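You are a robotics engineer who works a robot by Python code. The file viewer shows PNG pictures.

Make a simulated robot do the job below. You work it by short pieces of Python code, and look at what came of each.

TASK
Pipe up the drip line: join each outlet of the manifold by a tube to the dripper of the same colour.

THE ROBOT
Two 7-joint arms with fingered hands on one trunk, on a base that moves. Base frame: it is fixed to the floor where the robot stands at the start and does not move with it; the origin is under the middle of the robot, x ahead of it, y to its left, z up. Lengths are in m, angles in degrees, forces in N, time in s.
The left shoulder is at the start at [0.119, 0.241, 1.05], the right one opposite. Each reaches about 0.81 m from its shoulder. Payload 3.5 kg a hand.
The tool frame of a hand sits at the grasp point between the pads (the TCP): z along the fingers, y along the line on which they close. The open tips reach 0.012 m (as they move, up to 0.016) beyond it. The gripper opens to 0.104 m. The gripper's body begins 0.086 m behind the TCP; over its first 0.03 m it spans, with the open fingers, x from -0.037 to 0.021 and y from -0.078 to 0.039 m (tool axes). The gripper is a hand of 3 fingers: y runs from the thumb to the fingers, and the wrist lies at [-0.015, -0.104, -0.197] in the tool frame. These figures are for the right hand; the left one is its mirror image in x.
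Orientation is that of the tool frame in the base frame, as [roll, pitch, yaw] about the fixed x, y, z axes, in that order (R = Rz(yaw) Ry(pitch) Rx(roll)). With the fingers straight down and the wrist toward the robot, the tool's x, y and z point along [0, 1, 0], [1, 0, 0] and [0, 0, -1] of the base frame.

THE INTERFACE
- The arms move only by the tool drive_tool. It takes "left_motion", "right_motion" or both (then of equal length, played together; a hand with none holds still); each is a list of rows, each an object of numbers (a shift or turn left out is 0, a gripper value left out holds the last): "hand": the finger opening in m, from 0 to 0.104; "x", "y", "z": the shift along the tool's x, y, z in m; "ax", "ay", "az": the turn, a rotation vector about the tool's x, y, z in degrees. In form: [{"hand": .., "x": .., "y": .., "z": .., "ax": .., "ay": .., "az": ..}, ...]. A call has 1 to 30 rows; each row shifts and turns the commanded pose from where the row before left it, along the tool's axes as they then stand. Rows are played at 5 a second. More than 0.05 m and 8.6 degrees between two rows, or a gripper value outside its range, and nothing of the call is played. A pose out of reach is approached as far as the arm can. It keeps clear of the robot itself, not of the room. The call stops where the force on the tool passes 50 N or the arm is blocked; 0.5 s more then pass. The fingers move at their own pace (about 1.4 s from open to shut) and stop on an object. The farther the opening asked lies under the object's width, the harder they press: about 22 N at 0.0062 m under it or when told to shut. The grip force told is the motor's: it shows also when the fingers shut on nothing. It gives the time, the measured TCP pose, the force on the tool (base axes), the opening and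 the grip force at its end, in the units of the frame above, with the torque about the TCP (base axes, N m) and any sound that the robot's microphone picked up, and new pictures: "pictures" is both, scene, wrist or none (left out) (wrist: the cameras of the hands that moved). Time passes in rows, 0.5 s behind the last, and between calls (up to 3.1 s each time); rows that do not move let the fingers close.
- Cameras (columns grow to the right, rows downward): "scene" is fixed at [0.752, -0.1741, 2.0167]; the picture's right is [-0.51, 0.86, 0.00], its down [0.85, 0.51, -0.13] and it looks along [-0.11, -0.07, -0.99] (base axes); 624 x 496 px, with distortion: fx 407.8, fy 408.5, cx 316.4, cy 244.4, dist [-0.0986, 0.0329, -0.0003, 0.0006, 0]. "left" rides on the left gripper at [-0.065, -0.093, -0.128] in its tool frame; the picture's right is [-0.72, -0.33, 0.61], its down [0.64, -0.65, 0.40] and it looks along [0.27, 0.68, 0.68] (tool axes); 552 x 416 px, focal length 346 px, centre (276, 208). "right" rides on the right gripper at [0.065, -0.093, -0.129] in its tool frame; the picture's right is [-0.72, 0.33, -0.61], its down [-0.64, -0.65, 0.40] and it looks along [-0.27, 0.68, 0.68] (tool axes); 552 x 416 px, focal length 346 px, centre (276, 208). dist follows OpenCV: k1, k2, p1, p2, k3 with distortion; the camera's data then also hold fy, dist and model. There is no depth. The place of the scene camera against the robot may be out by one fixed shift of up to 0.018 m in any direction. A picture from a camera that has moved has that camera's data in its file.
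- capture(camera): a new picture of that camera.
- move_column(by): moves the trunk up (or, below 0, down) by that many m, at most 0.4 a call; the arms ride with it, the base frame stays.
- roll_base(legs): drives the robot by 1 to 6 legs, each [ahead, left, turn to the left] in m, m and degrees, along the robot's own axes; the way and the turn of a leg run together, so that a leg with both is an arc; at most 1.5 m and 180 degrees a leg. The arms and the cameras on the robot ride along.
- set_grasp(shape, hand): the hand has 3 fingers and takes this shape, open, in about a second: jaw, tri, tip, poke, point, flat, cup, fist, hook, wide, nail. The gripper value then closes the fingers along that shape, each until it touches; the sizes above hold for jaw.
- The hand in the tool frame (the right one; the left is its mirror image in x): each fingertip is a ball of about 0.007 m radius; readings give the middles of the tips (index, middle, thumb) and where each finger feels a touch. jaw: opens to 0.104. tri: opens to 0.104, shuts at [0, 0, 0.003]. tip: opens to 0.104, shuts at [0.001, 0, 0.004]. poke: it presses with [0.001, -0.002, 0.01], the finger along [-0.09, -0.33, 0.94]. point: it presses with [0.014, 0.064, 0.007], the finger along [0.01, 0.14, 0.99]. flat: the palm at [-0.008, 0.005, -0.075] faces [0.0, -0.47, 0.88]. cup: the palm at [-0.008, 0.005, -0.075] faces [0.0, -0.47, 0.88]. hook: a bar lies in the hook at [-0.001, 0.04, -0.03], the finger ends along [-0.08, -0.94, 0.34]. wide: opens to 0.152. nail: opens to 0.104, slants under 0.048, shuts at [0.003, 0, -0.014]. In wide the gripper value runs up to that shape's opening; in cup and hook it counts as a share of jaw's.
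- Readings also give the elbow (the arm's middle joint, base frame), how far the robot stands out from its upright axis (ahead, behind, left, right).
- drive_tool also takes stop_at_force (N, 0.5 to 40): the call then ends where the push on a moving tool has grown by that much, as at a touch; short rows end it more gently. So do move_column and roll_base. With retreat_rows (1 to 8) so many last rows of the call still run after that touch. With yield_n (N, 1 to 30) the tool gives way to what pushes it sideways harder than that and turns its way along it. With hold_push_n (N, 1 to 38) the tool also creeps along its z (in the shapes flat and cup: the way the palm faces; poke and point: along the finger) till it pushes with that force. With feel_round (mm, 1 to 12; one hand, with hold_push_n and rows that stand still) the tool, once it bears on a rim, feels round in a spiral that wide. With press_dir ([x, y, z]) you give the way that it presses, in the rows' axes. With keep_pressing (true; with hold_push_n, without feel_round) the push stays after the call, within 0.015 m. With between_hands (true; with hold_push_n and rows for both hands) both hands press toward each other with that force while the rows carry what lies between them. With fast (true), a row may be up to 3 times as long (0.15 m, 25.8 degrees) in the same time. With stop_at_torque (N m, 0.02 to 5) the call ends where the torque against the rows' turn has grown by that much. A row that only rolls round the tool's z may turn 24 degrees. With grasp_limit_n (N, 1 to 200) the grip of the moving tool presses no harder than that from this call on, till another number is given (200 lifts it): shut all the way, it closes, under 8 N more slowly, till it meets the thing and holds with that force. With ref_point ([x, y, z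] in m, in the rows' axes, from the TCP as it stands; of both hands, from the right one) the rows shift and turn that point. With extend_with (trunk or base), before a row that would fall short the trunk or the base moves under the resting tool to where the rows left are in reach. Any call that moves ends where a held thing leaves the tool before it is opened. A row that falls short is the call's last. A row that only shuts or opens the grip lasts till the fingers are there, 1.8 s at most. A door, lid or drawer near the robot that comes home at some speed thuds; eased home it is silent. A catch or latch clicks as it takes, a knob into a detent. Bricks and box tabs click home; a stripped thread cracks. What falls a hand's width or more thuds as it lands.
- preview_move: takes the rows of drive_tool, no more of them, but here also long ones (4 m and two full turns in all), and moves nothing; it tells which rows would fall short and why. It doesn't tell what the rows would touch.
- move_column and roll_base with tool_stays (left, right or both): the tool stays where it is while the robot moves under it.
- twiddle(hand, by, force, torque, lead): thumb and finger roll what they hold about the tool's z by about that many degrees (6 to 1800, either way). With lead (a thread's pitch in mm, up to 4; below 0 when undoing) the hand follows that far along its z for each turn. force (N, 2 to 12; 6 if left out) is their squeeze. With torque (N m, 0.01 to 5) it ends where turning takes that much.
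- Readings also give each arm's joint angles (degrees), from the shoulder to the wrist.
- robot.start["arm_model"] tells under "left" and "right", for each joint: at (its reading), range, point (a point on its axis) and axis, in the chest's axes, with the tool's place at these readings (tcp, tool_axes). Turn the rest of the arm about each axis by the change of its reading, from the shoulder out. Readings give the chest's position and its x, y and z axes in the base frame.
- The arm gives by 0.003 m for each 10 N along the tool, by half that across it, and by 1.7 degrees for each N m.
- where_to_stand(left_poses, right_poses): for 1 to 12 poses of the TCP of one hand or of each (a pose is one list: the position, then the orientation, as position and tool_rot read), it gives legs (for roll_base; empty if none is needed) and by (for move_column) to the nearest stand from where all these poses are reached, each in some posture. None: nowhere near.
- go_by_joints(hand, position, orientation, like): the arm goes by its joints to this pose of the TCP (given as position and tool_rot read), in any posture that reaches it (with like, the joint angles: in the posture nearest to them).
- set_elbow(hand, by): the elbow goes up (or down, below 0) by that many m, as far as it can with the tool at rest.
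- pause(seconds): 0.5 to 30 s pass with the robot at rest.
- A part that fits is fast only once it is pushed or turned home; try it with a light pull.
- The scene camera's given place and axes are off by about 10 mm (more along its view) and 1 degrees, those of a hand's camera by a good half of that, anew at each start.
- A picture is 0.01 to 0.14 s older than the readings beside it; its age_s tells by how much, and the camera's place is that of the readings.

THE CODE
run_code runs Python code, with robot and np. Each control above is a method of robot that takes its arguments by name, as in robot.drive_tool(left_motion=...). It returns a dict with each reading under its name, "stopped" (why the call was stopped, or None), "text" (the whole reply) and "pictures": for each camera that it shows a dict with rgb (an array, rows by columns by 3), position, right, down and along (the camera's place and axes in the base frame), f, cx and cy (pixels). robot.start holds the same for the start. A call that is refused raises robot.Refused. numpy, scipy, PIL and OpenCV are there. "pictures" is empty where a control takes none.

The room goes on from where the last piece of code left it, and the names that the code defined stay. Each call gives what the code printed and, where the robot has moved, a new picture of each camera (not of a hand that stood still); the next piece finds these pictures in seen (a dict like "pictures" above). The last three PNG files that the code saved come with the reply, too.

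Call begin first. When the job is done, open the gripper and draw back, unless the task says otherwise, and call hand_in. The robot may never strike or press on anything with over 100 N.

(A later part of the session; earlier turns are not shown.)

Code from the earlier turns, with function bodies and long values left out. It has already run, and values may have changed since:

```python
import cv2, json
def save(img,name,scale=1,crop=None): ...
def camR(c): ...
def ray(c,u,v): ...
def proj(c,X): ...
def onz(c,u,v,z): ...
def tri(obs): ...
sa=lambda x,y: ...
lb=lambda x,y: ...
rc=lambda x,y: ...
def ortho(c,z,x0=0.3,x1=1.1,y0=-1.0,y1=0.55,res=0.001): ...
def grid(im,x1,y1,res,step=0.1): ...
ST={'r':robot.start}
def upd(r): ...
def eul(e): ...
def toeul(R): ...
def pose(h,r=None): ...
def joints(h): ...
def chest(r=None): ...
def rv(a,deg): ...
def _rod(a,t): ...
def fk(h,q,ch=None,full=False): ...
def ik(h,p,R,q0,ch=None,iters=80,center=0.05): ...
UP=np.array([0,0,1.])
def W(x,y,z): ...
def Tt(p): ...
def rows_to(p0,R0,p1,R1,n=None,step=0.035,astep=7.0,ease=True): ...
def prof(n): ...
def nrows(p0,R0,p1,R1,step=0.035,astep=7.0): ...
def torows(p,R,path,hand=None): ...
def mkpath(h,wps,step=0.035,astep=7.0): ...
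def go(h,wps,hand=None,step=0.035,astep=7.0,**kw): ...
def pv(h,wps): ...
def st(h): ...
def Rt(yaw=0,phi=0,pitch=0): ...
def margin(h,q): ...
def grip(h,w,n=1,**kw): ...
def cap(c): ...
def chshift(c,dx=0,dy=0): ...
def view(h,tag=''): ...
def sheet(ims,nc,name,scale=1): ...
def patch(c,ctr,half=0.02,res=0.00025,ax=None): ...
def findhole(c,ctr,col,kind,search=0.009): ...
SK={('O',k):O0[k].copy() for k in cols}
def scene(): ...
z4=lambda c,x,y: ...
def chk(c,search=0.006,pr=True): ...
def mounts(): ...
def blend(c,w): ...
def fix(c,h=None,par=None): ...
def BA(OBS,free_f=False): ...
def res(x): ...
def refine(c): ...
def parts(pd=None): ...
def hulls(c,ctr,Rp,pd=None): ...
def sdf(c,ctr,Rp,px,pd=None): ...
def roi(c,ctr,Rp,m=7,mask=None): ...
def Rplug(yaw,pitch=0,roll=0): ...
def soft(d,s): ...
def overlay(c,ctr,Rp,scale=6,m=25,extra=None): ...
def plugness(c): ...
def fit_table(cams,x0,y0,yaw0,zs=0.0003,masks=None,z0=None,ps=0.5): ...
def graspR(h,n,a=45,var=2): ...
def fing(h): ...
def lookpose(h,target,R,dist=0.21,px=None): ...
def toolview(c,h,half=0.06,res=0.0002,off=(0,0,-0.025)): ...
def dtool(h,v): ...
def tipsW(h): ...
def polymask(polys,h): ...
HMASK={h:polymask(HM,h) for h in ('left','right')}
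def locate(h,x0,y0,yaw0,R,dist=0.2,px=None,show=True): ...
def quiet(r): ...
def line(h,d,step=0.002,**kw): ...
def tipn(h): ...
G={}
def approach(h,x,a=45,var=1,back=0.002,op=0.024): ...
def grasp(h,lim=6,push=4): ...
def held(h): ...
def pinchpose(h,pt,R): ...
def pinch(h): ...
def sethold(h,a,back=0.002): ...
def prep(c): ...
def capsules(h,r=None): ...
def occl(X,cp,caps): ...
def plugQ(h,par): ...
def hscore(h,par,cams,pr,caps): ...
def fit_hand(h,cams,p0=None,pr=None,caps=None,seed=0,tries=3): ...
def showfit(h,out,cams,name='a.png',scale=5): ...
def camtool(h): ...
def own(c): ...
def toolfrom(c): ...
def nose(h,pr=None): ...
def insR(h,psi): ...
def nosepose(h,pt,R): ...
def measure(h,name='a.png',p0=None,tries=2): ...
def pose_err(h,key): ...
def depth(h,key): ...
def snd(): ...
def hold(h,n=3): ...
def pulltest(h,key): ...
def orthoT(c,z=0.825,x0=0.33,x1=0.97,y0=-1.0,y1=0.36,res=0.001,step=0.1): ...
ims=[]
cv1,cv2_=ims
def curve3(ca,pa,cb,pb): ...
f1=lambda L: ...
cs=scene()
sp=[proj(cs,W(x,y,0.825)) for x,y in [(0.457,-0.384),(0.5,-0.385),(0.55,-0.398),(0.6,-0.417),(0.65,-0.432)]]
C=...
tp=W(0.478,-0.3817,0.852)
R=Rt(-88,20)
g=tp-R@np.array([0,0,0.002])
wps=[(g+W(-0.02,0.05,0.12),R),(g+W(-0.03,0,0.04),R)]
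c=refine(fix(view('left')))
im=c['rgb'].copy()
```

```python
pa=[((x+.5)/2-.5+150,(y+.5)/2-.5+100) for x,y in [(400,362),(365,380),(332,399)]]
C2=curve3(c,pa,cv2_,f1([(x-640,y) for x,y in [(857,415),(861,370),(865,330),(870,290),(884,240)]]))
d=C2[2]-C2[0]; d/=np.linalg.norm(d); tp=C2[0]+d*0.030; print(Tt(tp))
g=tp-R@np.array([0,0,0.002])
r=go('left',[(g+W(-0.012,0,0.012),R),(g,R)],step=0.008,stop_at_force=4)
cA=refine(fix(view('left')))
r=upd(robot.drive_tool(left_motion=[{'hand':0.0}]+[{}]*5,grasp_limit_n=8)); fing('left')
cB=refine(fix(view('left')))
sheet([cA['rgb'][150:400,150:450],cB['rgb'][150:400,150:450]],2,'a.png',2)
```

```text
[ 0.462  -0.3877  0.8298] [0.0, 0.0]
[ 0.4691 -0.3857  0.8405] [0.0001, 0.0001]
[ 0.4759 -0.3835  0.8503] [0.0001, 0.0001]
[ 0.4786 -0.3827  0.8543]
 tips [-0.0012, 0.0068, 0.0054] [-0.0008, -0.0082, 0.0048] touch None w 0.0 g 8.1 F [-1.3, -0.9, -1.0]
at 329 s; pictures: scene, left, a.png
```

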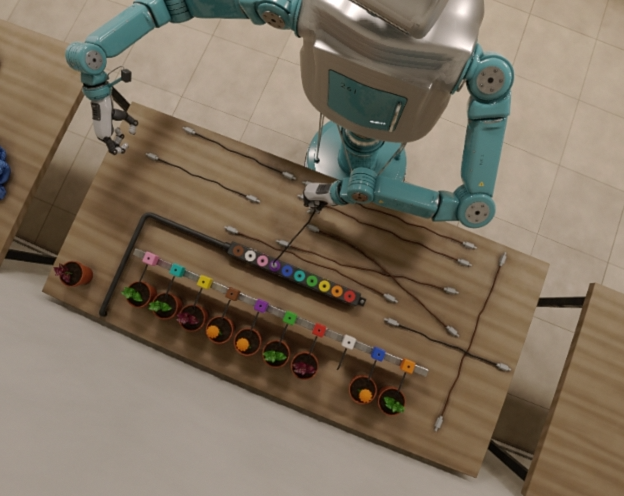

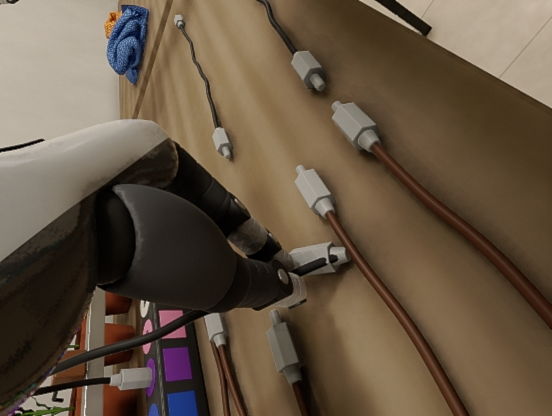

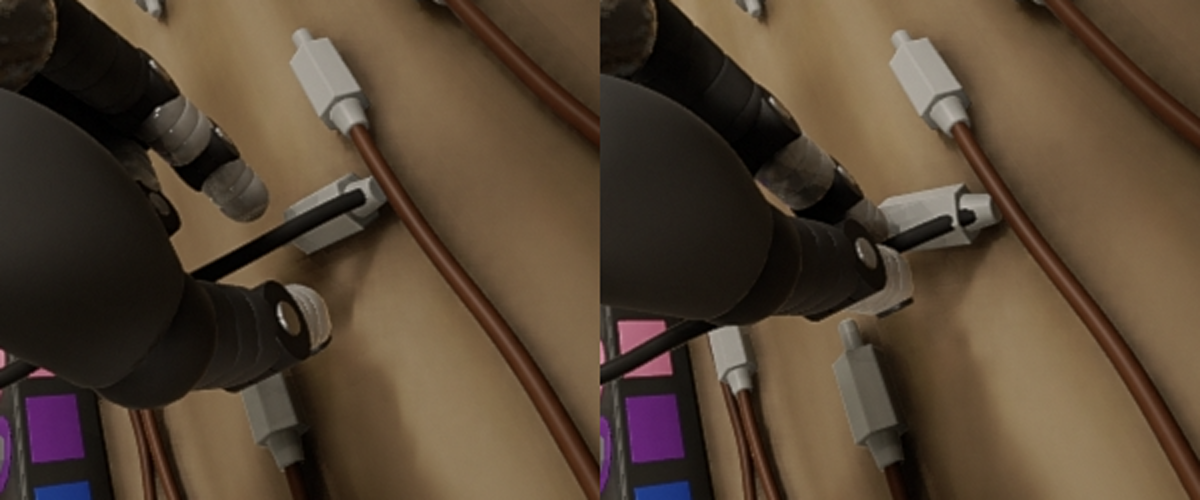

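```python
r=line('left',W(0.005,0,0.03),0.006); fing('left')
cB=refine(fix(view('left'))); save(cB['rgb'][150:416,0:450],'a.png',2)
```

```text
tips [-0.0012, 0.0068, 0.0054] [-0.0008, -0.0082, 0.0048] touch None w 0.0 g 7.7 F [0.0, -0.2, 0.3]
at 330 s; pictures: scene, left, a.png
```

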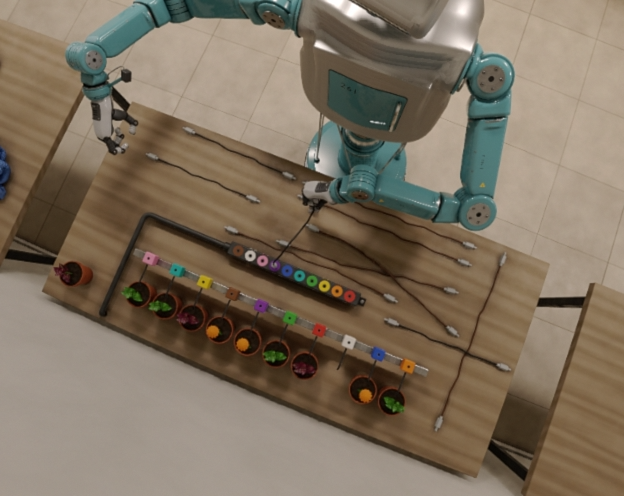

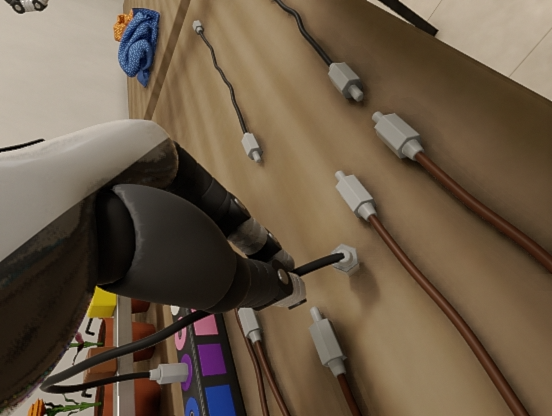

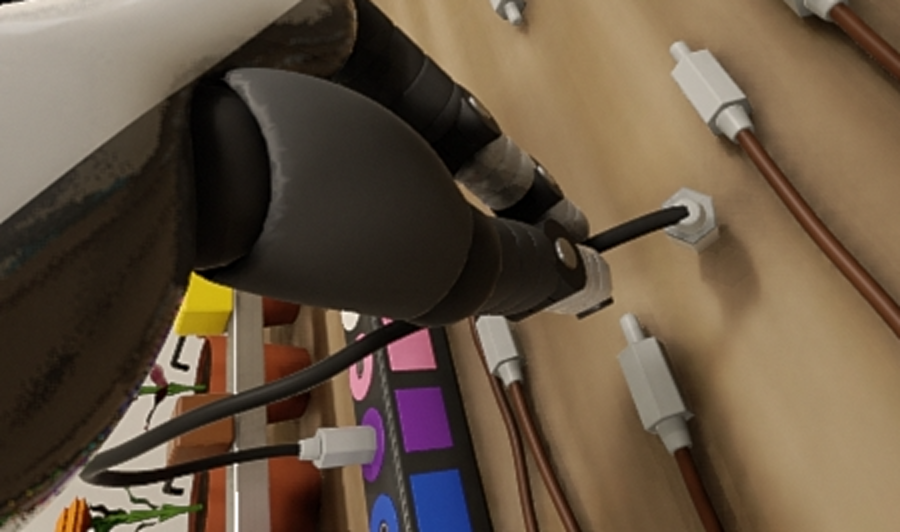

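```python
O=Tt(SK[('O','purple')])
def polar(r,az,z): return W(O[0]-r*np.cos(np.radians(az)),O[1]-r*np.sin(np.radians(az)),z)
wps=[(polar(0.195,-12,0.92),Rt(-88,20)),(polar(0.20,15,0.92),Rt(-68,20)),(polar(0.21,42,0.92),Rt(-46,20)),(polar(0.225,67,0.915),Rt(-23,20))]
print(pv('left',wps)['text'][:60])
r=go('left',wps,step=0.02,astep=6); fing('left'); print(r['left_elbow'])
r=go('left',[(polar(0.245,67,0.90),None)],step=0.006,stop_at_force=3); fing('left')
p,R=lookpose('right',polar(0.25,67,0.85),Rt(10,30),0.30,(150,230)); print(Tt(p))
go('right',[(p,R)]); c=refine(fix(view('right')))
```

```text
left hand would fall short: row 4 (row 4: joint 2 at its end
off target 0.0855 m 20.7 deg
 tips [-0.0012, 0.0068, 0.0054] [-0.0008, -0.0082, 0.0048] touch None w 0.0 g 8.2 F [0.9, -0.2, -0.6]
[0.4202, -0.1992, 1.1202]
off target 0.0960 m 0.2 deg
 tips [-0.0012, 0.0068, 0.0054] [-0.0008, -0.0082, 0.0048] touch None w 0.0 g 8.0 F [-0.5, 0.0, 0.2]
[ 0.5406 -0.7743  0.939 ]
at 336 s; pictures: scene, right, left
```

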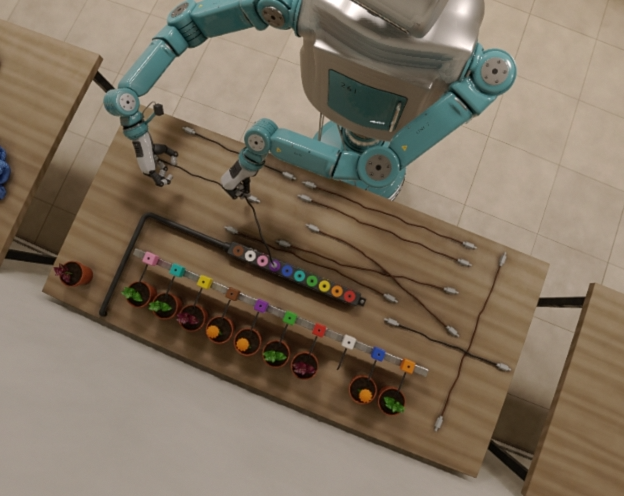

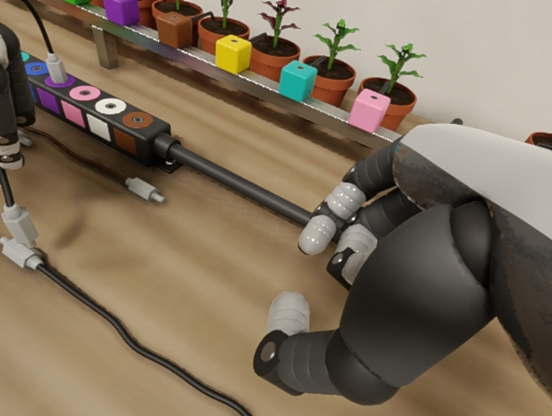

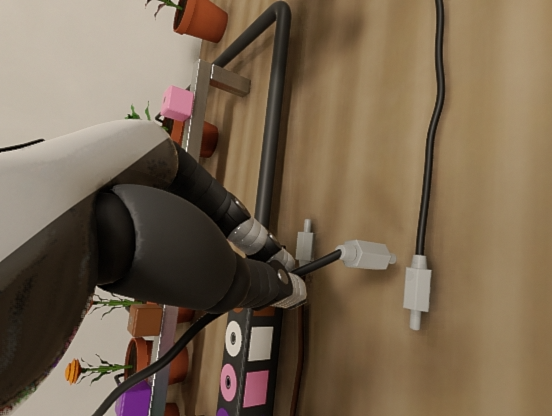

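```python
go0=go
def go(h,wps,hand=None,step=0.035,astep=7.0,check=True,**kw):
    if check:
        t=pv(h,wps)['text']
        if not t.startswith('every'): raise RuntimeError('preview: '+t[:400])
    return go0(h,wps,hand,step,astep,**kw)
def base():
    b=ST['r']['robot x, y, heading']; return np.r_[Tt([b[0],b[1],0])[:2],b[2]-8.55]
r=upd(robot.roll_base(legs=[[0,-0.17,0]],tool_stays='left')); print(base()); st('left'); fing('left')
r=go('left',[(polar(0.22,67,0.92),Rt(-33,20))],step=0.02); fing('left')
r=go('left',[(polar(0.245,67,0.905),None)],step=0.006,stop_at_force=3); fing('left'); st('left')
p,R=lookpose('right',polar(0.25,67,0.85),Rt(10,30),0.30,(150,230)); print(Tt(p))
go('right',[(p,R)]); c=refine(fix(view('right')))
```

```text
[ 0.0763 -0.5242 -0.15  ]
left T [ 0.5263 -0.5721  0.92  ] rot [179.9, -19.7, 55.3] F [0.1, 1.1, -0.2] w 0.0 g 8.3 q [73.1, 10.2, -87.5, 107.4, 27.1, -85.0, 45.7]
 tips [-0.0012, 0.0068, 0.0054] [-0.0008, -0.0082, 0.0048] touch None w 0.0 g 8.3 F [0.1, 1.1, -0.2]
 tips [-0.0012, 0.0068, 0.0054] [-0.0008, -0.0082, 0.0048] touch None w 0.0 g 8.1 F [0.0, -0.4, 0.6]
off target 0.0035 m 0.2 deg
 tips [-0.0012, 0.0068, 0.0054] [-0.0008, -0.0082, 0.0048] touch None w 0.0 g 8.4 F [-0.3, -0.1, 0.9]
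left T [ 0.5768 -0.6512  0.9017] rot [-179.9, -20.3, 65.6] F [-0.3, -0.1, 0.9] w 0.0 g 8.4 q [72.4, -10.5, -86.2, 74.6, 24.3, -81.6, 46.8]
[ 0.5406 -0.7743  0.939 ]
at 346 s; pictures: scene, left
```

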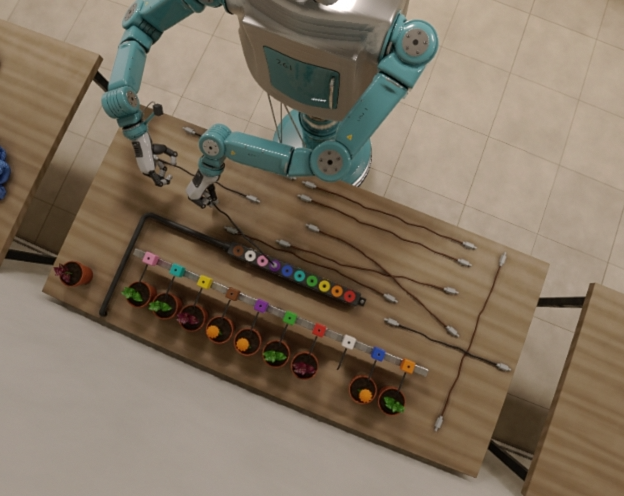

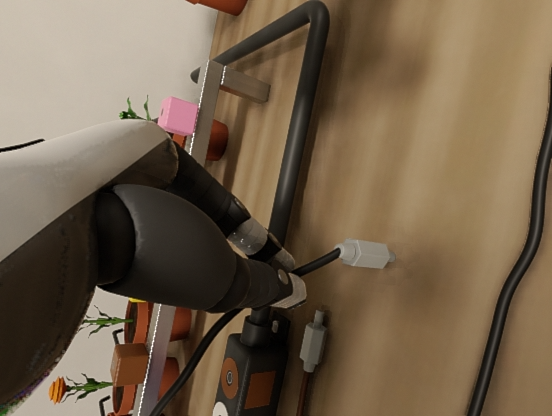

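```python
r=go('left',[(polar(0.25,67,0.897),None),(polar(0.248,67,0.888),None),(polar(0.228,67,0.882),None),(polar(0.212,67,0.866),None),(polar(0.208,67,0.853),None)],step=0.005,stop_at_force=4); fing('left')
cA=view('left')
grip('left',0.03,3); p,R=pose('left')
go('left',[(p+0.03*UP+(polar(0.24,67,0)-polar(0.21,67,0)),None),(W(0.52,-0.62,1.02),None),(W(0.50,-0.25,1.05),Rt(0,-20))])
p,R=lookpose('right',polar(0.25,67,0.83),Rt(20,10),0.24,(150,250))
go('right',[(p,R)]); c=refine(fix(view('right')))
```

```text
off target 0.0035 m 0.0 deg
 tips [-0.0012, 0.0068, 0.0054] [-0.0008, -0.0082, 0.0048] touch None w 0.0 g 8.0 F [-0.4, 0.2, 0.0]
off target 0.0038 m 0.3 deg
at 358 s; pictures: scene, right, left
```

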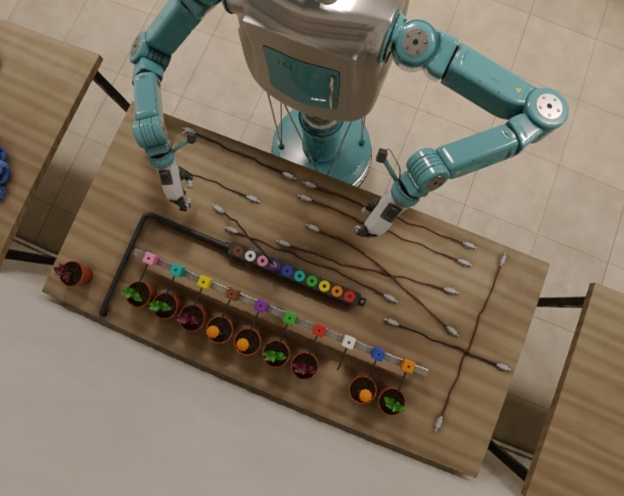

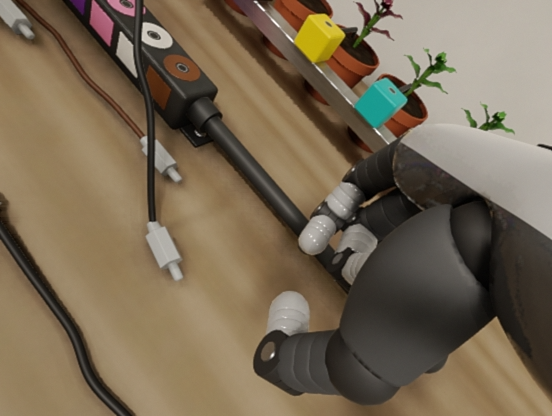

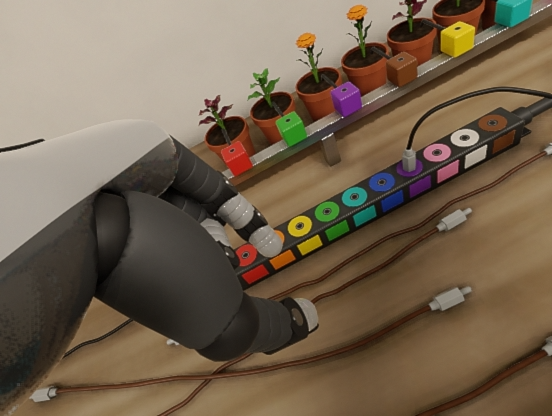

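```python
GH={'left':{},'right':{}}
def use(h):
    global G; G=GH[h]
def tiph(h): return [round(float(v[2]-0.8193)*1000,1) for v in tipsW(h)]
def squeeze(h,lim,n=4):
    return upd(robot.drive_tool(**{h+'_motion':[{'hand':0.0}]+[{}]*(n-1)},grasp_limit_n=lim))
def short(h,tag=''):
    r=ST['r']; t=r[h+'_fingertips']; tc=r.get(h+'_touch')
    mm=lambda v: None if v is None else [round(a*1000,1) for a in v]
    print(tag,h[0],'gap %.1f'%((t[0][1]-t[2][1])*1000),'touch',None if tc is None else [mm(v) for v in tc],'g',r[h+'_grasp_force'],'Fz',r[h+'_wrist_force'][2],'h',tiph(h))
def grasp0(h,x):
    use(h)
    if not approach(h,x,a=0,back=0.002): return False
    g,R=G['g'],G['R']; v=view(h,'pre'); c=refine(fix(v))
    x2,e=fit_table([c],x[0],x[1],x[3],masks=[HMASK[h]]); d=W(x2[0]-x[0],x2[1]-x[1],0)
    G['pre']=overlay(c,W(*x2[:3]),Rplug(*x2[3:]),3)
    pt,_=toolfrom(c); dd=g-pt+(d if np.linalg.norm(d)<0.004 and e<0.03 else 0); dd[2]=0; print('refit',(Tt(d)*1000).round(1),round(x2[3]-x[3],1),round(e,3),'corr',(Tt(dd)*1000).round(1))
    line(h,dd-0.002*UP,0.003)
    r=line(h,-0.018*UP,0.002,stop_at_force=3); short(h,'down')
    if not r['stopped'] or max(tiph(h))>10: print('bad touch'); return False
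    upd(robot.drive_tool(**{h+'_motion':[{'hand':0.0}]+[{}]*5},grasp_limit_n=5,hold_push_n=4,press_dir=dtool(h,-UP))); short(h,'shut')
    r=line(h,0.010*UP,0.003)
    if r['stopped']: print(r['stopped']); return False
    squeeze(h,10,3); r=squeeze(h,20,4); short(h,'firm')
    return r[h+'_grasp_force']>15 and r.get(h+'_touch') is not None
def pivot(h,ang=50,ht=11.0):
    use(h); s=1 if h=='right' else -1
    line(h,(ht-np.mean(tiph(h)))*0.001*UP,0.003); squeeze(h,3.5,3); short(h,'ease')
    n=int(np.ceil(ang/5))
    r=upd(robot.drive_tool(**{h+'_motion':[{'ay':-s*ang/n}]*n},ref_point=[float(v) for v in tipn(h)],stop_at_force=6)); short(h,'swung')
    if r['stopped']: return False
    squeeze(h,10,3); r=squeeze(h,24,4); short(h,'firm')
    r=line(h,0.02*UP,0.006); sethold(h,38)
    return r[h+'_grasp_force']>15 and r.get(h+'_touch') is not None and not r['stopped']
x,e=fit_table([c],0.575,-0.655,-110,masks=[HMASK['right']]); print(x,e)
ims=[overlay(c,W(*x[:3]),Rplug(*x[3:]),3)]
if e<0.02 and grasp0('right',x):
    ims.append(G['pre'])
    if pivot('right'):
        v,im=measure('right',None); ims.append(cv2.resize(im,(330,330)))
sheet(ims,3,'a.png')
```

```text
[   0.5797   -0.6529    0.827  -102.6383    0.0808   -2.5254] 0.0031258288198371185
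elbow z 0.9675
refit [-0.2 -2.1  0. ] -0.4 0.012 corr [ 0.2 -3.1  0. ]
down r gap 39.4 touch [[6.3, 16.0, -6.0], None, None] g 0.0 Fz 2.0 h [9.7, 10.6]
bad touch
at 365 s; pictures: scene, right, a.png
```

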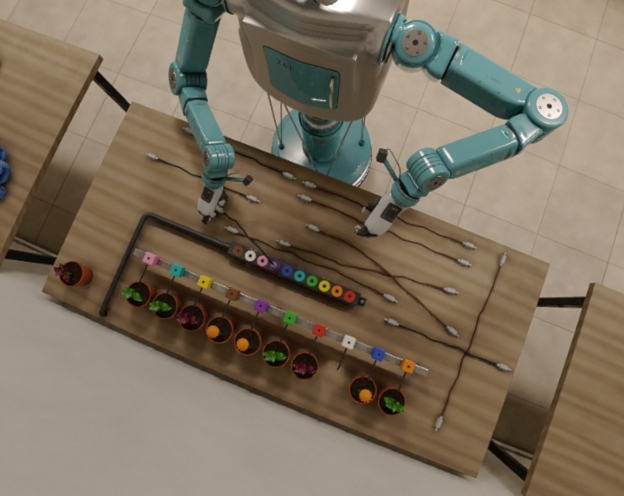

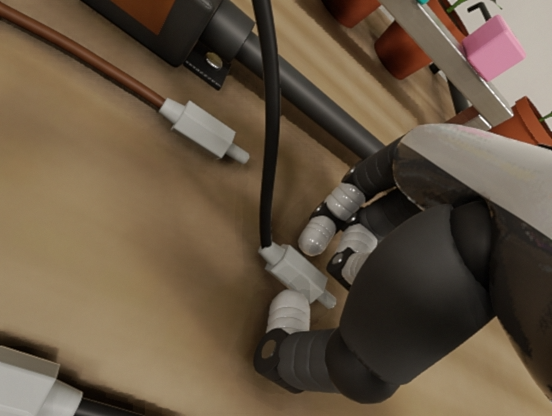

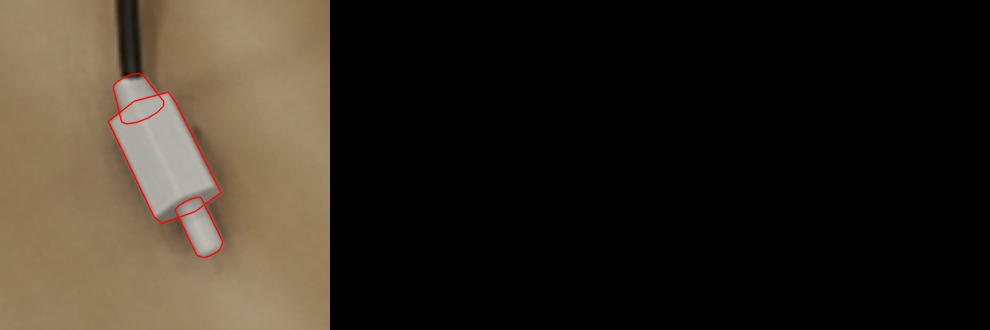

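```python
def close0(h):
    upd(robot.drive_tool(**{h+'_motion':[{'hand':0.0}]+[{}]*5},grasp_limit_n=5,hold_push_n=4,press_dir=dtool(h,-UP))); short(h,'shut')
    r=line(h,0.010*UP,0.003)
    if r['stopped']: print(r['stopped']); return False
    squeeze(h,10,3); r=squeeze(h,20,4); short(h,'firm')
    return r[h+'_grasp_force']>15 and r.get(h+'_touch') is not None
def grasp0(h,x):
    use(h)
    if not approach(h,x,a=0,back=0.002): return False
    g,R=G['g'],G['R']; v=view(h,'pre'); c=refine(fix(v))
    x2,e=fit_table([c],x[0],x[1],x[3],masks=[HMASK[h]]); d=W(x2[0]-x[0],x2[1]-x[1],0)
    G['pre']=overlay(c,W(*x2[:3]),Rplug(*x2[3:]),3)
    pt,_=toolfrom(c); dd=g-pt+(0.7*d if np.linalg.norm(d)<0.004 and e<0.03 else 0); dd[2]=0; print('refit',(Tt(d)*1000).round(1),round(x2[3]-x[3],1),round(e,3),'corr',(Tt(dd)*1000).round(1))
    line(h,dd-0.002*UP,0.003)
    r=line(h,-0.018*UP,0.002,stop_at_force=3); short(h,'down')
    if not r['stopped'] or max(tiph(h))>11.5: print('bad touch'); return False
    return close0(h)
def pivot(h,ang=50,dz=-0.0045):
    use(h); s=1 if h=='right' else -1
    line(h,dz*UP,0.003); squeeze(h,3.5,3); short(h,'ease')
    n=int(np.ceil(ang/5))
    r=upd(robot.drive_tool(**{h+'_motion':[{'ay':-s*ang/n}]*n},ref_point=[float(v) for v in tipn(h)],stop_at_force=6)); short(h,'swung')
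    if r['stopped']: return False
    squeeze(h,10,3); r=squeeze(h,24,4); short(h,'firm')
    r=line(h,0.02*UP,0.006); sethold(h,38)
    return r[h+'_grasp_force']>15 and r.get(h+'_touch') is not None and not r['stopped']
ims=[G['pre']]
if close0('right'):
    ims.append(cv2.resize(view('right')['rgb'][215:325,240:350],(330,330)))
    if pivot('right'):
        v,im=measure('right',None); ims.append(cv2.resize(im,(330,330)))
sheet(ims,3,'a.png')
```

```text
shut r gap 24.7 touch [[5.1, 10.1, -11.5], None, [2.9, -7.7, -13.3]] g 5.2 Fz 5.5 h [9.3, 8.7]
firm r gap 22.1 touch [[2.5, 5.9, -15.1], None, [3.1, -8.7, -15.1]] g 19.6 Fz -0.2 h [16.6, 16.5]
ease r gap 23.8 touch [[3.4, 6.7, -13.9], None, [2.5, -8.3, -14.2]] g 3.9 Fz 0.3 h [7.3, 9.0]
swung r gap 21.8 touch [[2.7, 5.0, -13.1], None, [3.0, -8.8, -15.6]] g 3.2 Fz 0.7 h [10.1, 12.5]
firm r gap 18.9 touch [[3.4, 4.5, -13.5], None, [3.4, -9.0, -16.1]] g 22.0 Fz 0.9 h [9.9, 12.0]
16.3 [-0.3  0.8  1.3] [25.8 -2.5 -8.7]
16.3 [-0.1  0.9  1.2] [25.8 -2.5 -8.7]
at 377 s; pictures: scene, right, a.png
```

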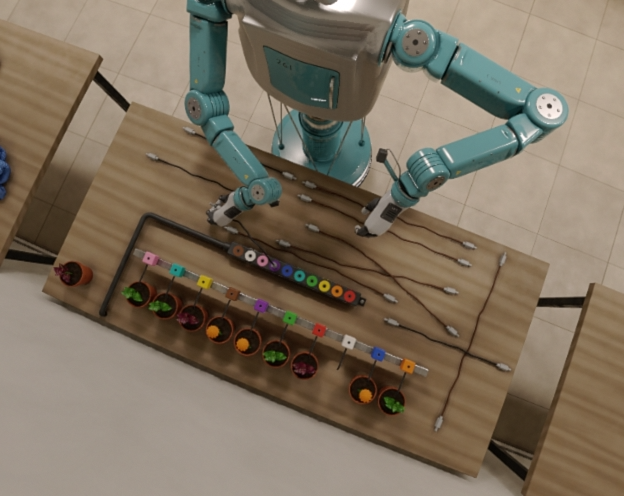

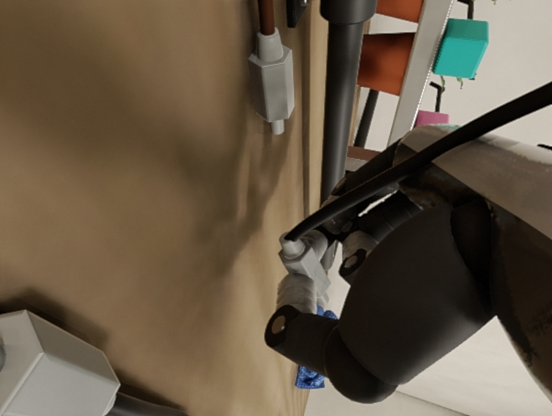

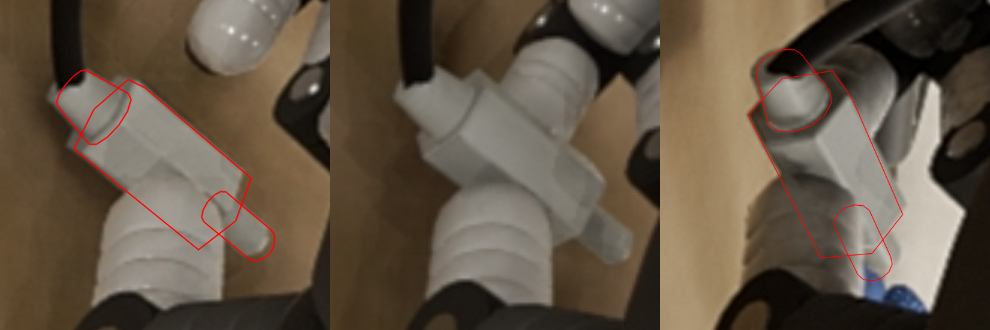

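```python
h='right'
line(h,-0.014*UP,0.004); squeeze(h,3.5,3)
r=line(h,-0.016*UP,0.0015,stop_at_force=2.5); short(h,'down'); print(r['stopped'] is not None)
line(h,0.001*UP)
squeeze(h,10,3); r=squeeze(h,24,4); short(h,'firm')
r=line(h,0.02*UP,0.006); short(h,'up')
v,im=measure('right',None); save(im,'a.png',0.7)
```

```text
down r gap 22.1 touch [[2.5, 3.7, -12.9], None, [3.3, -9.4, -13.9]] g 3.4 Fz 1.2 h [8.8, 10.3]
True
firm r gap 19.1 touch [[3.0, 4.8, -12.9], None, [2.9, -7.6, -15.5]] g 22.3 Fz -0.7 h [10.1, 11.2]
up r gap 19.1 touch [[2.7, 5.4, -12.9], None, [2.7, -8.2, -15.7]] g 22.2 Fz 0.2 h [30.2, 31.2]
16.0 [0.8 1.4 1.7] [27.1 -1.9 -7.8]
15.9 [0.8 1.4 1.7] [27.  -2.2 -7.8]
at 385 s; pictures: scene, a.png
```

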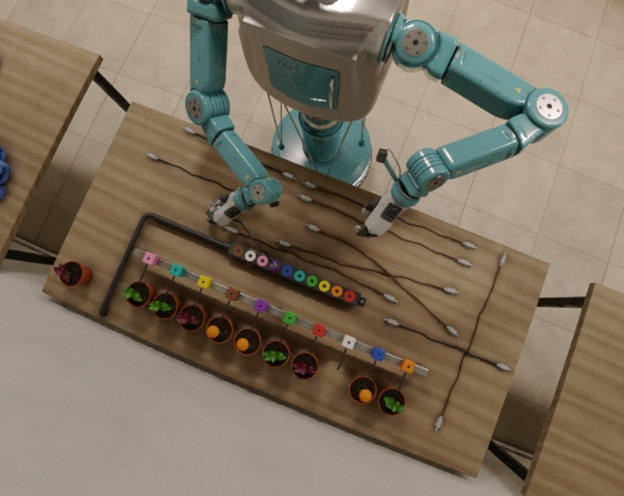

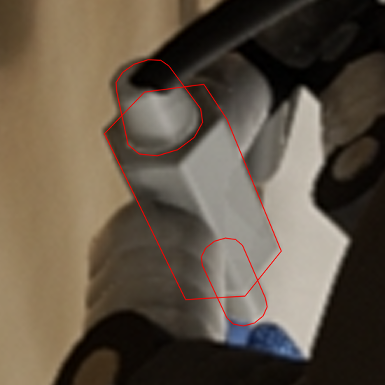

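```python
h='right'; key=('D','purple'); R=insR(h,-25)
wps=[pinchpose(h,W(0.59,-0.63,0.91),Rt(-12,-35)),pinchpose(h,W(0.62,-0.60,0.99),Rt(-15,20)),nosepose(h,SK[key]+W(-0.07,-0.10,0.05),R),nosepose(h,SK[key]+0.04*UP,R)]
print(pv(h,wps+[nosepose(h,SK[key]-0.012*UP,R)])['text'][:80])
r=go(h,wps,step=0.025,astep=6); short(h)
v,im=measure(h,'a.png',G['par'])
```

```text
every row is in reach
right fingertips at the last pose, as now bent (base frame
STOPPED: stopped in row 5 (right hand): the held thing left the tool; the commanded pose is now the measured one
off target 0.3316 m 99.7 deg
 r gap 9.9 touch None g 21.9 Fz 0.0 h [85.6, 86.3]
8.4 [-1.4  2.5  0.6] [44.7 -4.9 -4.7]
8.4 [-1.4  2.4  0.5] [44.8 -5.  -4.8]
at 386 s; pictures: scene, right, a.png
```

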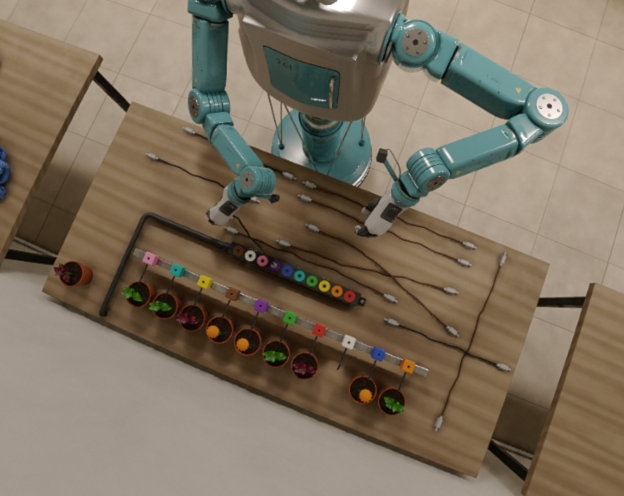

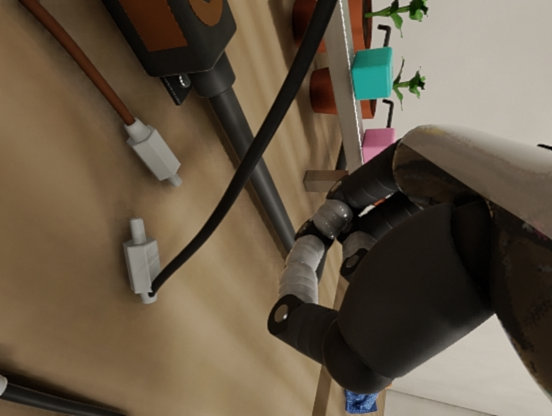

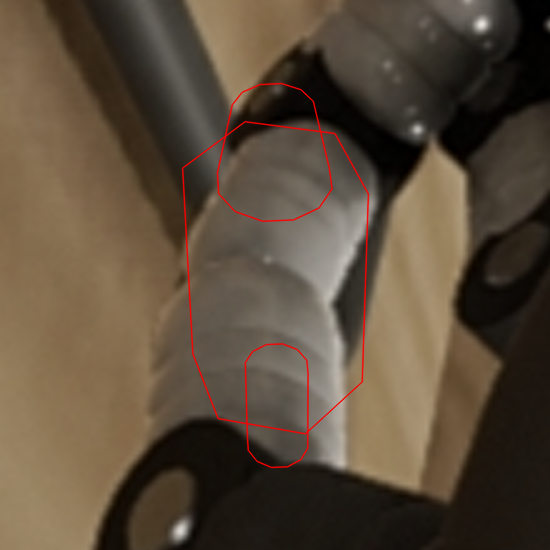

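```python
h='right'; use(h); grip(h,0.024,2)
go(h,[(pose(h)[0]+W(-0.03,-0.1,0.03),None)])
x,c=locate(h,0.504,-0.918,-90,Rt(0,0),show=False)
def strip(h,ims,tag=''):
    short(h,tag); v=view(h); ims.append(cv2.resize(v['rgb'][222:312,252:342] if h=='right' else v['rgb'][222:312,210:300],(360,360),interpolation=cv2.INTER_CUBIC)); return v
ims=[]
if approach(h,x,a=48):
    g=G['g']; c=refine(fix(view(h))); pt,_=toolfrom(c); dd=g-pt; dd[2]=0; line(h,dd-0.002*UP,0.003)
    r=line(h,-0.018*UP,0.002,stop_at_force=3); short(h,'down')
    upd(robot.drive_tool(**{h+'_motion':[{'hand':0.0}]+[{}]*5},grasp_limit_n=5,hold_push_n=6,press_dir=dtool(h,-UP))); strip(h,ims,'shut')
    squeeze(h,9,4); strip(h,ims,'9 on table')
    r=line(h,0.010*UP,0.003); strip(h,ims,'lift')
    for lim in (12,16,22):
        squeeze(h,lim,5); v=strip(h,ims,str(lim))
    showfit(h,fit_hand(h,[own(v)],p0=[0.002,-0.0008,-0.001,45,0,0],tries=2),[own(v)],None)
sheet(ims,3,'a.png')
```

```text
off target 0.0030 m 0.1 deg
off target 0.0037 m 0.2 deg
plug [  0.5056  -0.9154   0.827  -91.1898  -0.1236   1.3245] err 0.0026
elbow z 0.9391
down r gap 38.4 touch [None, None, [8.4, -15.3, -7.6]] g 0.1 Fz 1.4 h [9.2, 9.2]
shut r gap 27.1 touch [[5.1, 7.6, -8.9], None, [2.6, -9.5, -11.4]] g 5.5 Fz 6.3 h [9.5, 10.4]
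9 on table r gap 27.1 touch [[1.6, 7.3, -7.8], None, [1.0, -9.4, -10.2]] g 9.3 Fz 5.6 h [9.5, 10.4]
lift r gap 27.0 touch [[2.9, 5.9, -11.2], None, [3.8, -9.1, -12.8]] g 4.0 Fz 0.2 h [15.0, 16.3]
12 r gap 26.2 touch [[3.2, 6.3, -11.9], None, [4.0, -9.1, -10.9]] g 5.6 Fz -0.6 h [14.1, 16.2]
16 r gap 24.8 touch [[1.6, 6.4, -10.9], None, [3.1, -9.4, -10.6]] g 7.2 Fz -0.1 h [14.0, 15.3]
22 r gap 24.8 touch [[2.2, 6.0, -11.6], None, [3.3, -9.2, -9.9]] g 10.1 Fz -0.6 h [14.0, 15.3]
17.5 [ 2.8 -0.2 -2.8] [ 45.8  -0.1 -18.3]
17.5 [ 2.9 -0.2 -2.8] [ 45.7  -0.1 -18.2]
at 405 s; pictures: scene, right, a.png
```

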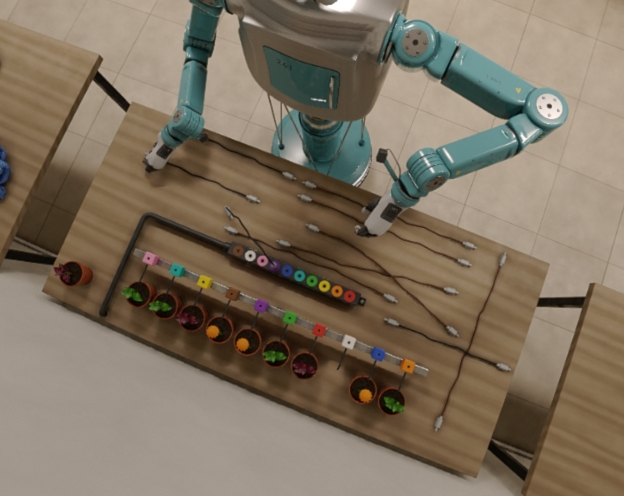

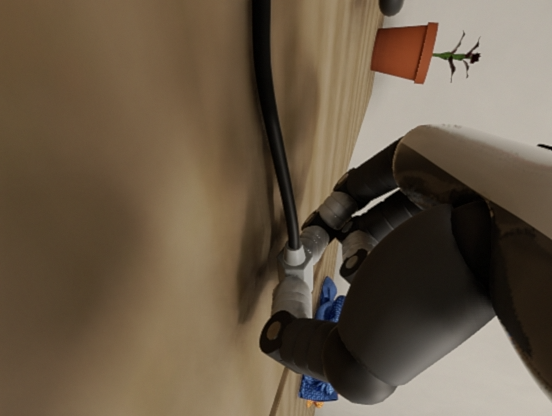

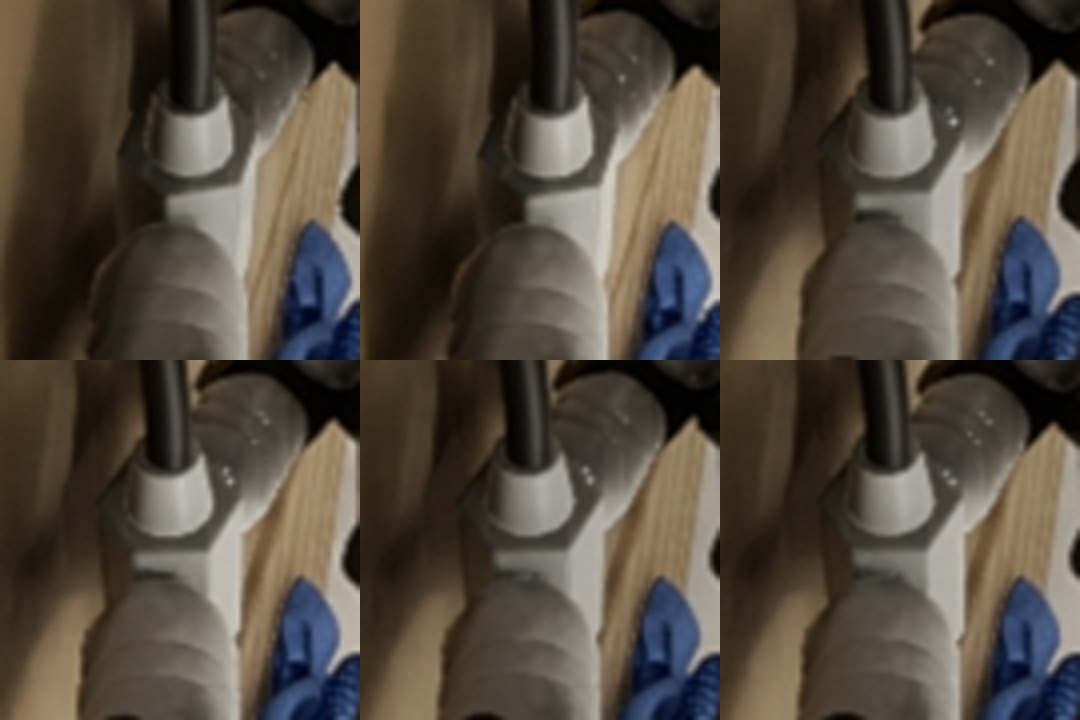

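```python
ims=[]
r=go(h,[pinchpose(h,W(0.506,-0.90,0.865),Rt(0,-40)),pinchpose(h,W(0.51,-0.87,0.875),Rt(0,44))],step=0.02,astep=6); v=strip(h,ims,'vertical')
showfit(h,fit_hand(h,[own(v)],p0=G['par'],tries=1),[own(v)],None)
upd(robot.pause(seconds=8)); v=strip(h,ims,'after 8 s')
showfit(h,fit_hand(h,[own(v)],p0=G['par'],tries=1),[own(v)],None)
r=line(h,-0.035*UP,0.002,stop_at_force=10); print(r['stopped'],Tt(nose(h)[0])); v=strip(h,ims,'pushed')
showfit(h,fit_hand(h,[own(v)],p0=G['par'],tries=1),[own(v)],None)
line(h,0.02*UP,0.005); short(h)
sheet(ims,3,'a.png')
```

```text
vertical r gap 24.8 touch [[3.1, 5.8, -12.3], None, [3.6, -8.0, -11.5]] g 10.0 Fz -0.2 h [57.1, 57.3]
22.8 [ 2.4 -0.1 -4.2] [ 41.1  -0.8 -10.5]
after 8 s r gap 24.8 touch [[2.8, 5.9, -12.2], None, [3.3, -7.6, -10.8]] g 10.3 Fz 0.9 h [57.0, 57.2]
23.6 [ 2.6  0.1 -4.2] [ 41.1  -0.9 -10. ]
None [ 0.5101 -0.8698  0.8164]
pushed r gap 23.3 touch [[0.1, 5.0, -10.7], None, [0.9, -9.3, -9.9]] g 21.7 Fz 8.7 h [23.6, 23.7]
23.6 [ 1.5  0.5 -3.6] [45.3 -1.3 -7. ]
 r gap 23.5 touch [[2.0, 5.8, -12.2], None, [1.1, -7.6, -10.9]] g 9.9 Fz 0.1 h [41.5, 41.5]
at 423 s; pictures: scene, right, a.png
```

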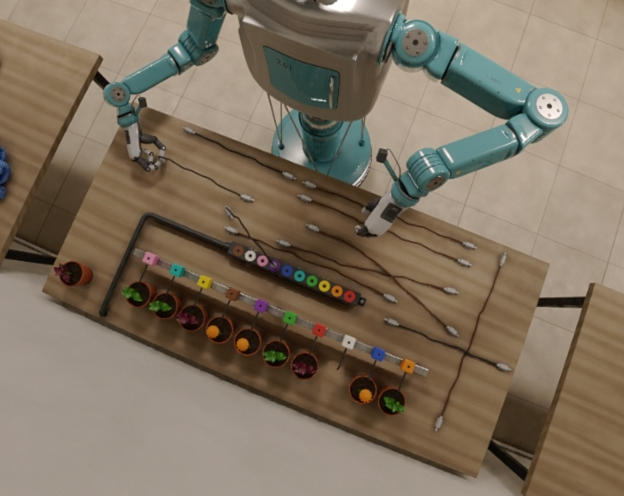

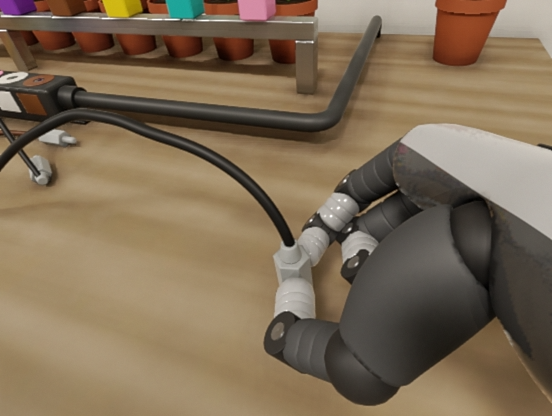

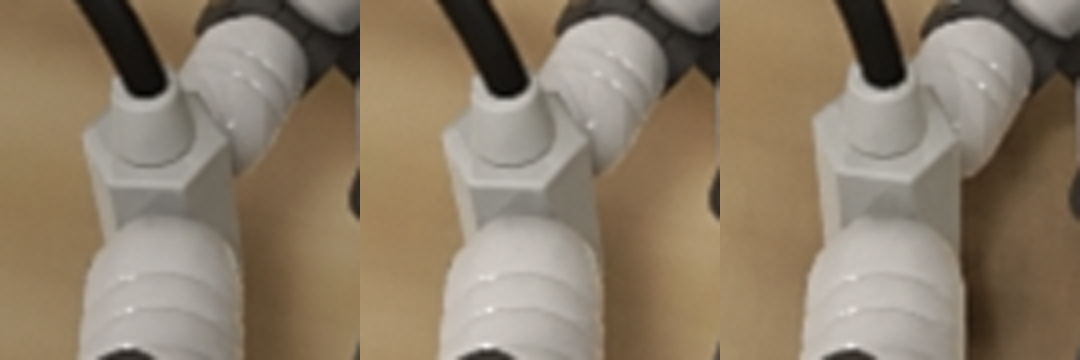

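```python
r=go(h,[pinchpose(h,W(0.51,-0.885,0.875),Rt(0,40)),pinchpose(h,W(0.506,-0.905,0.865),Rt(0,-45)),pinchpose(h,W(0.506,-0.92,0.842),Rt(0,-45))],step=0.02,astep=6); short(h)
r=line(h,-0.02*UP,0.002,stop_at_force=2); short(h)
grip(h,0.026,3); line(h,0.05*UP,0.012)
go(h,[(W(0.54,-0.82,0.95),Rt(0,0))])
upd(robot.set_grasp(shape='tip',hand=h)); grip(h,0.024,2)
tg=W(0.575,-0.615,0.84); vs=[]
for R in (Rt(0,10),Rt(70,25)):
    p,R=lookpose(h,tg,R,0.27,(150,230)); print(Tt(p))
    go(h,[(p,R)]); upd(robot.pause(seconds=0.5)); vs.append(refine(fix(view(h))))
sheet([c['rgb'][100:380,20:300] for c in vs],2,'a.png',2.5)
```

```text
off target 0.0033 m 0.2 deg
 r gap 24.7 touch [[1.4, 5.4, -12.7], None, [2.5, -7.3, -12.5]] g 9.2 Fz 0.1 h [21.7, 22.1]
 r gap 23.0 touch [[3.1, 5.2, -13.2], None, [2.8, -8.1, -12.8]] g 11.9 Fz 0.4 h [11.8, 13.2]
off target 0.0031 m 0.2 deg
[ 0.5344 -0.6861  0.9358]
[ 0.6489 -0.6851  0.9141]
at 442 s; pictures: scene, right, a.png
```

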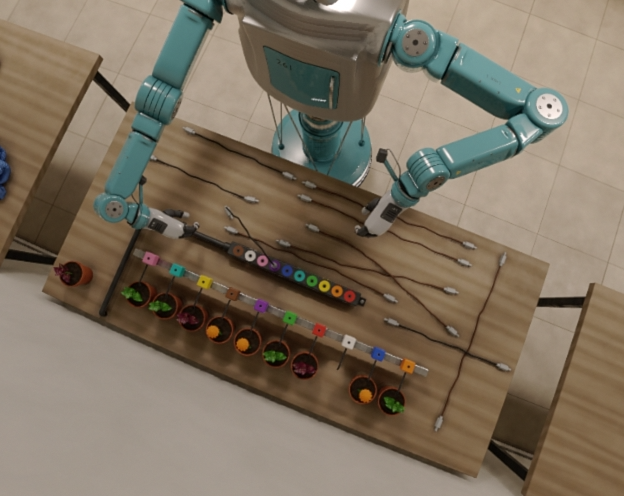

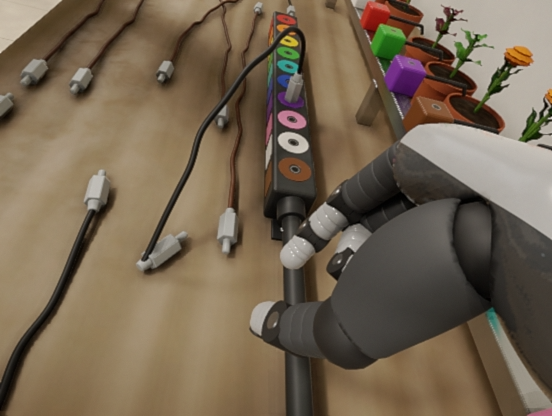

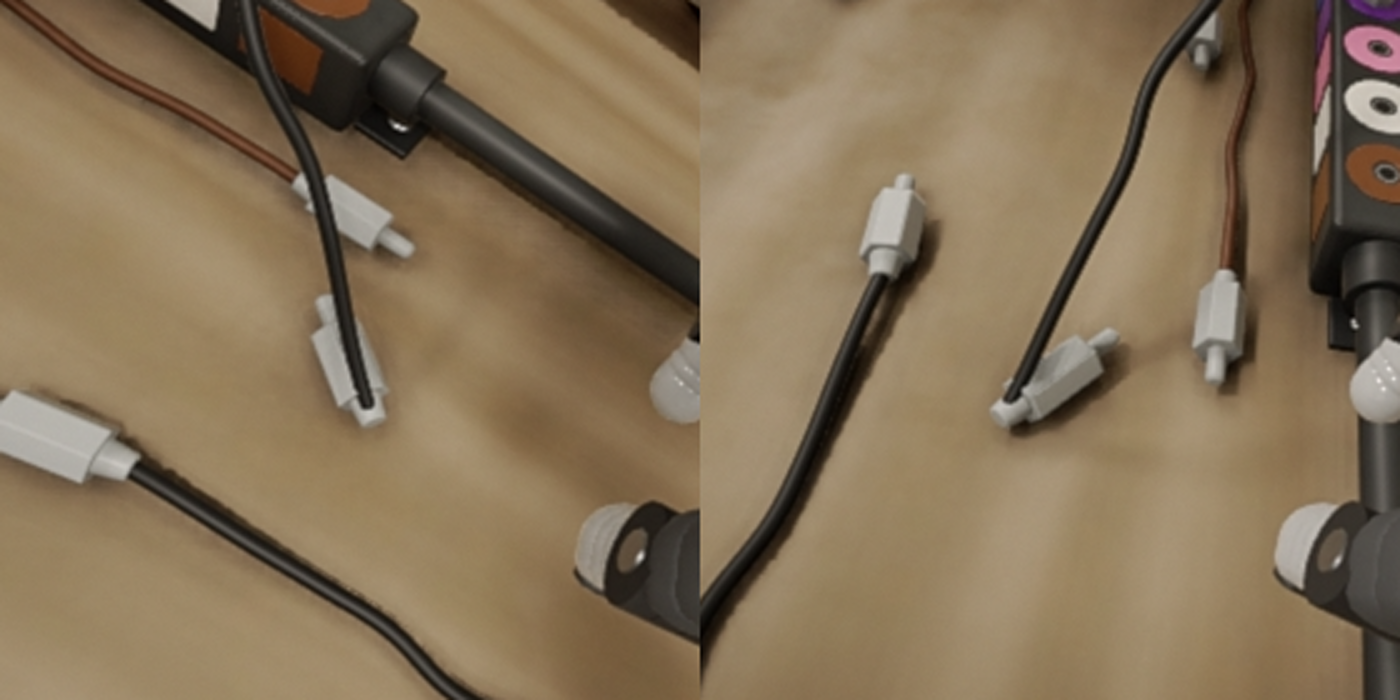

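```python
f2=lambda L,ox=0:[((x-ox+.5)/2.5-.5+20,(y+.5)/2.5-.5+100) for x,y in L]
C=curve3(vs[0],f2([(367,403),(352,340),(335,260),(318,180)]),vs[1],f2([(1010,404),(1045,330),(1085,245),(1120,180),(1150,85)],700))
d=C[2]-C[0]; d/=np.linalg.norm(d); tp=C[0]+0.032*d; dT=Tt(d); yaw=np.degrees(np.arctan2(dT[1],dT[0]))-90; print(Tt(tp),dT,yaw)
R=Rt(yaw,15); g=tp-R@np.array([0,0,0.002]); dh=np.array([d[0],d[1],0]); dh/=np.linalg.norm(dh)
go(h,[(W(0.57,-0.70,0.93),Rt(10,15)),(g-0.03*dh+0.035*UP,R)])
r=go(h,[(g-0.012*dh+0.012*UP,R),(g,R)],step=0.008,stop_at_force=4); cA=view(h)
squeeze(h,8,6); short(h)
r=line(h,0.058*UP,0.008); cB=view(h)
sheet([cA['rgb'][150:400,100:400],cB['rgb'][150:400,100:400]],2,'a.png',1.5)
```

```text
[ 0.5672 -0.6317  0.8295] [0.0001, 0.0001]
[ 0.573  -0.6185  0.8454] [0.0, 0.0]
[ 0.5799 -0.6035  0.8647] [0.0001, 0.0001]
[ 0.5869 -0.5895  0.8809] [0.0001, 0.0001]
[ 0.5759 -0.6124  0.8535] [0.2695 0.6034 0.7505] -24.070041925390285
off target 0.0032 m 0.4 deg
off target 0.0036 m 0.5 deg
 r gap 11.9 touch None g 7.8 Fz 0.1 h [30.6, 30.3]
at 453 s; pictures: scene, right, a.png
```

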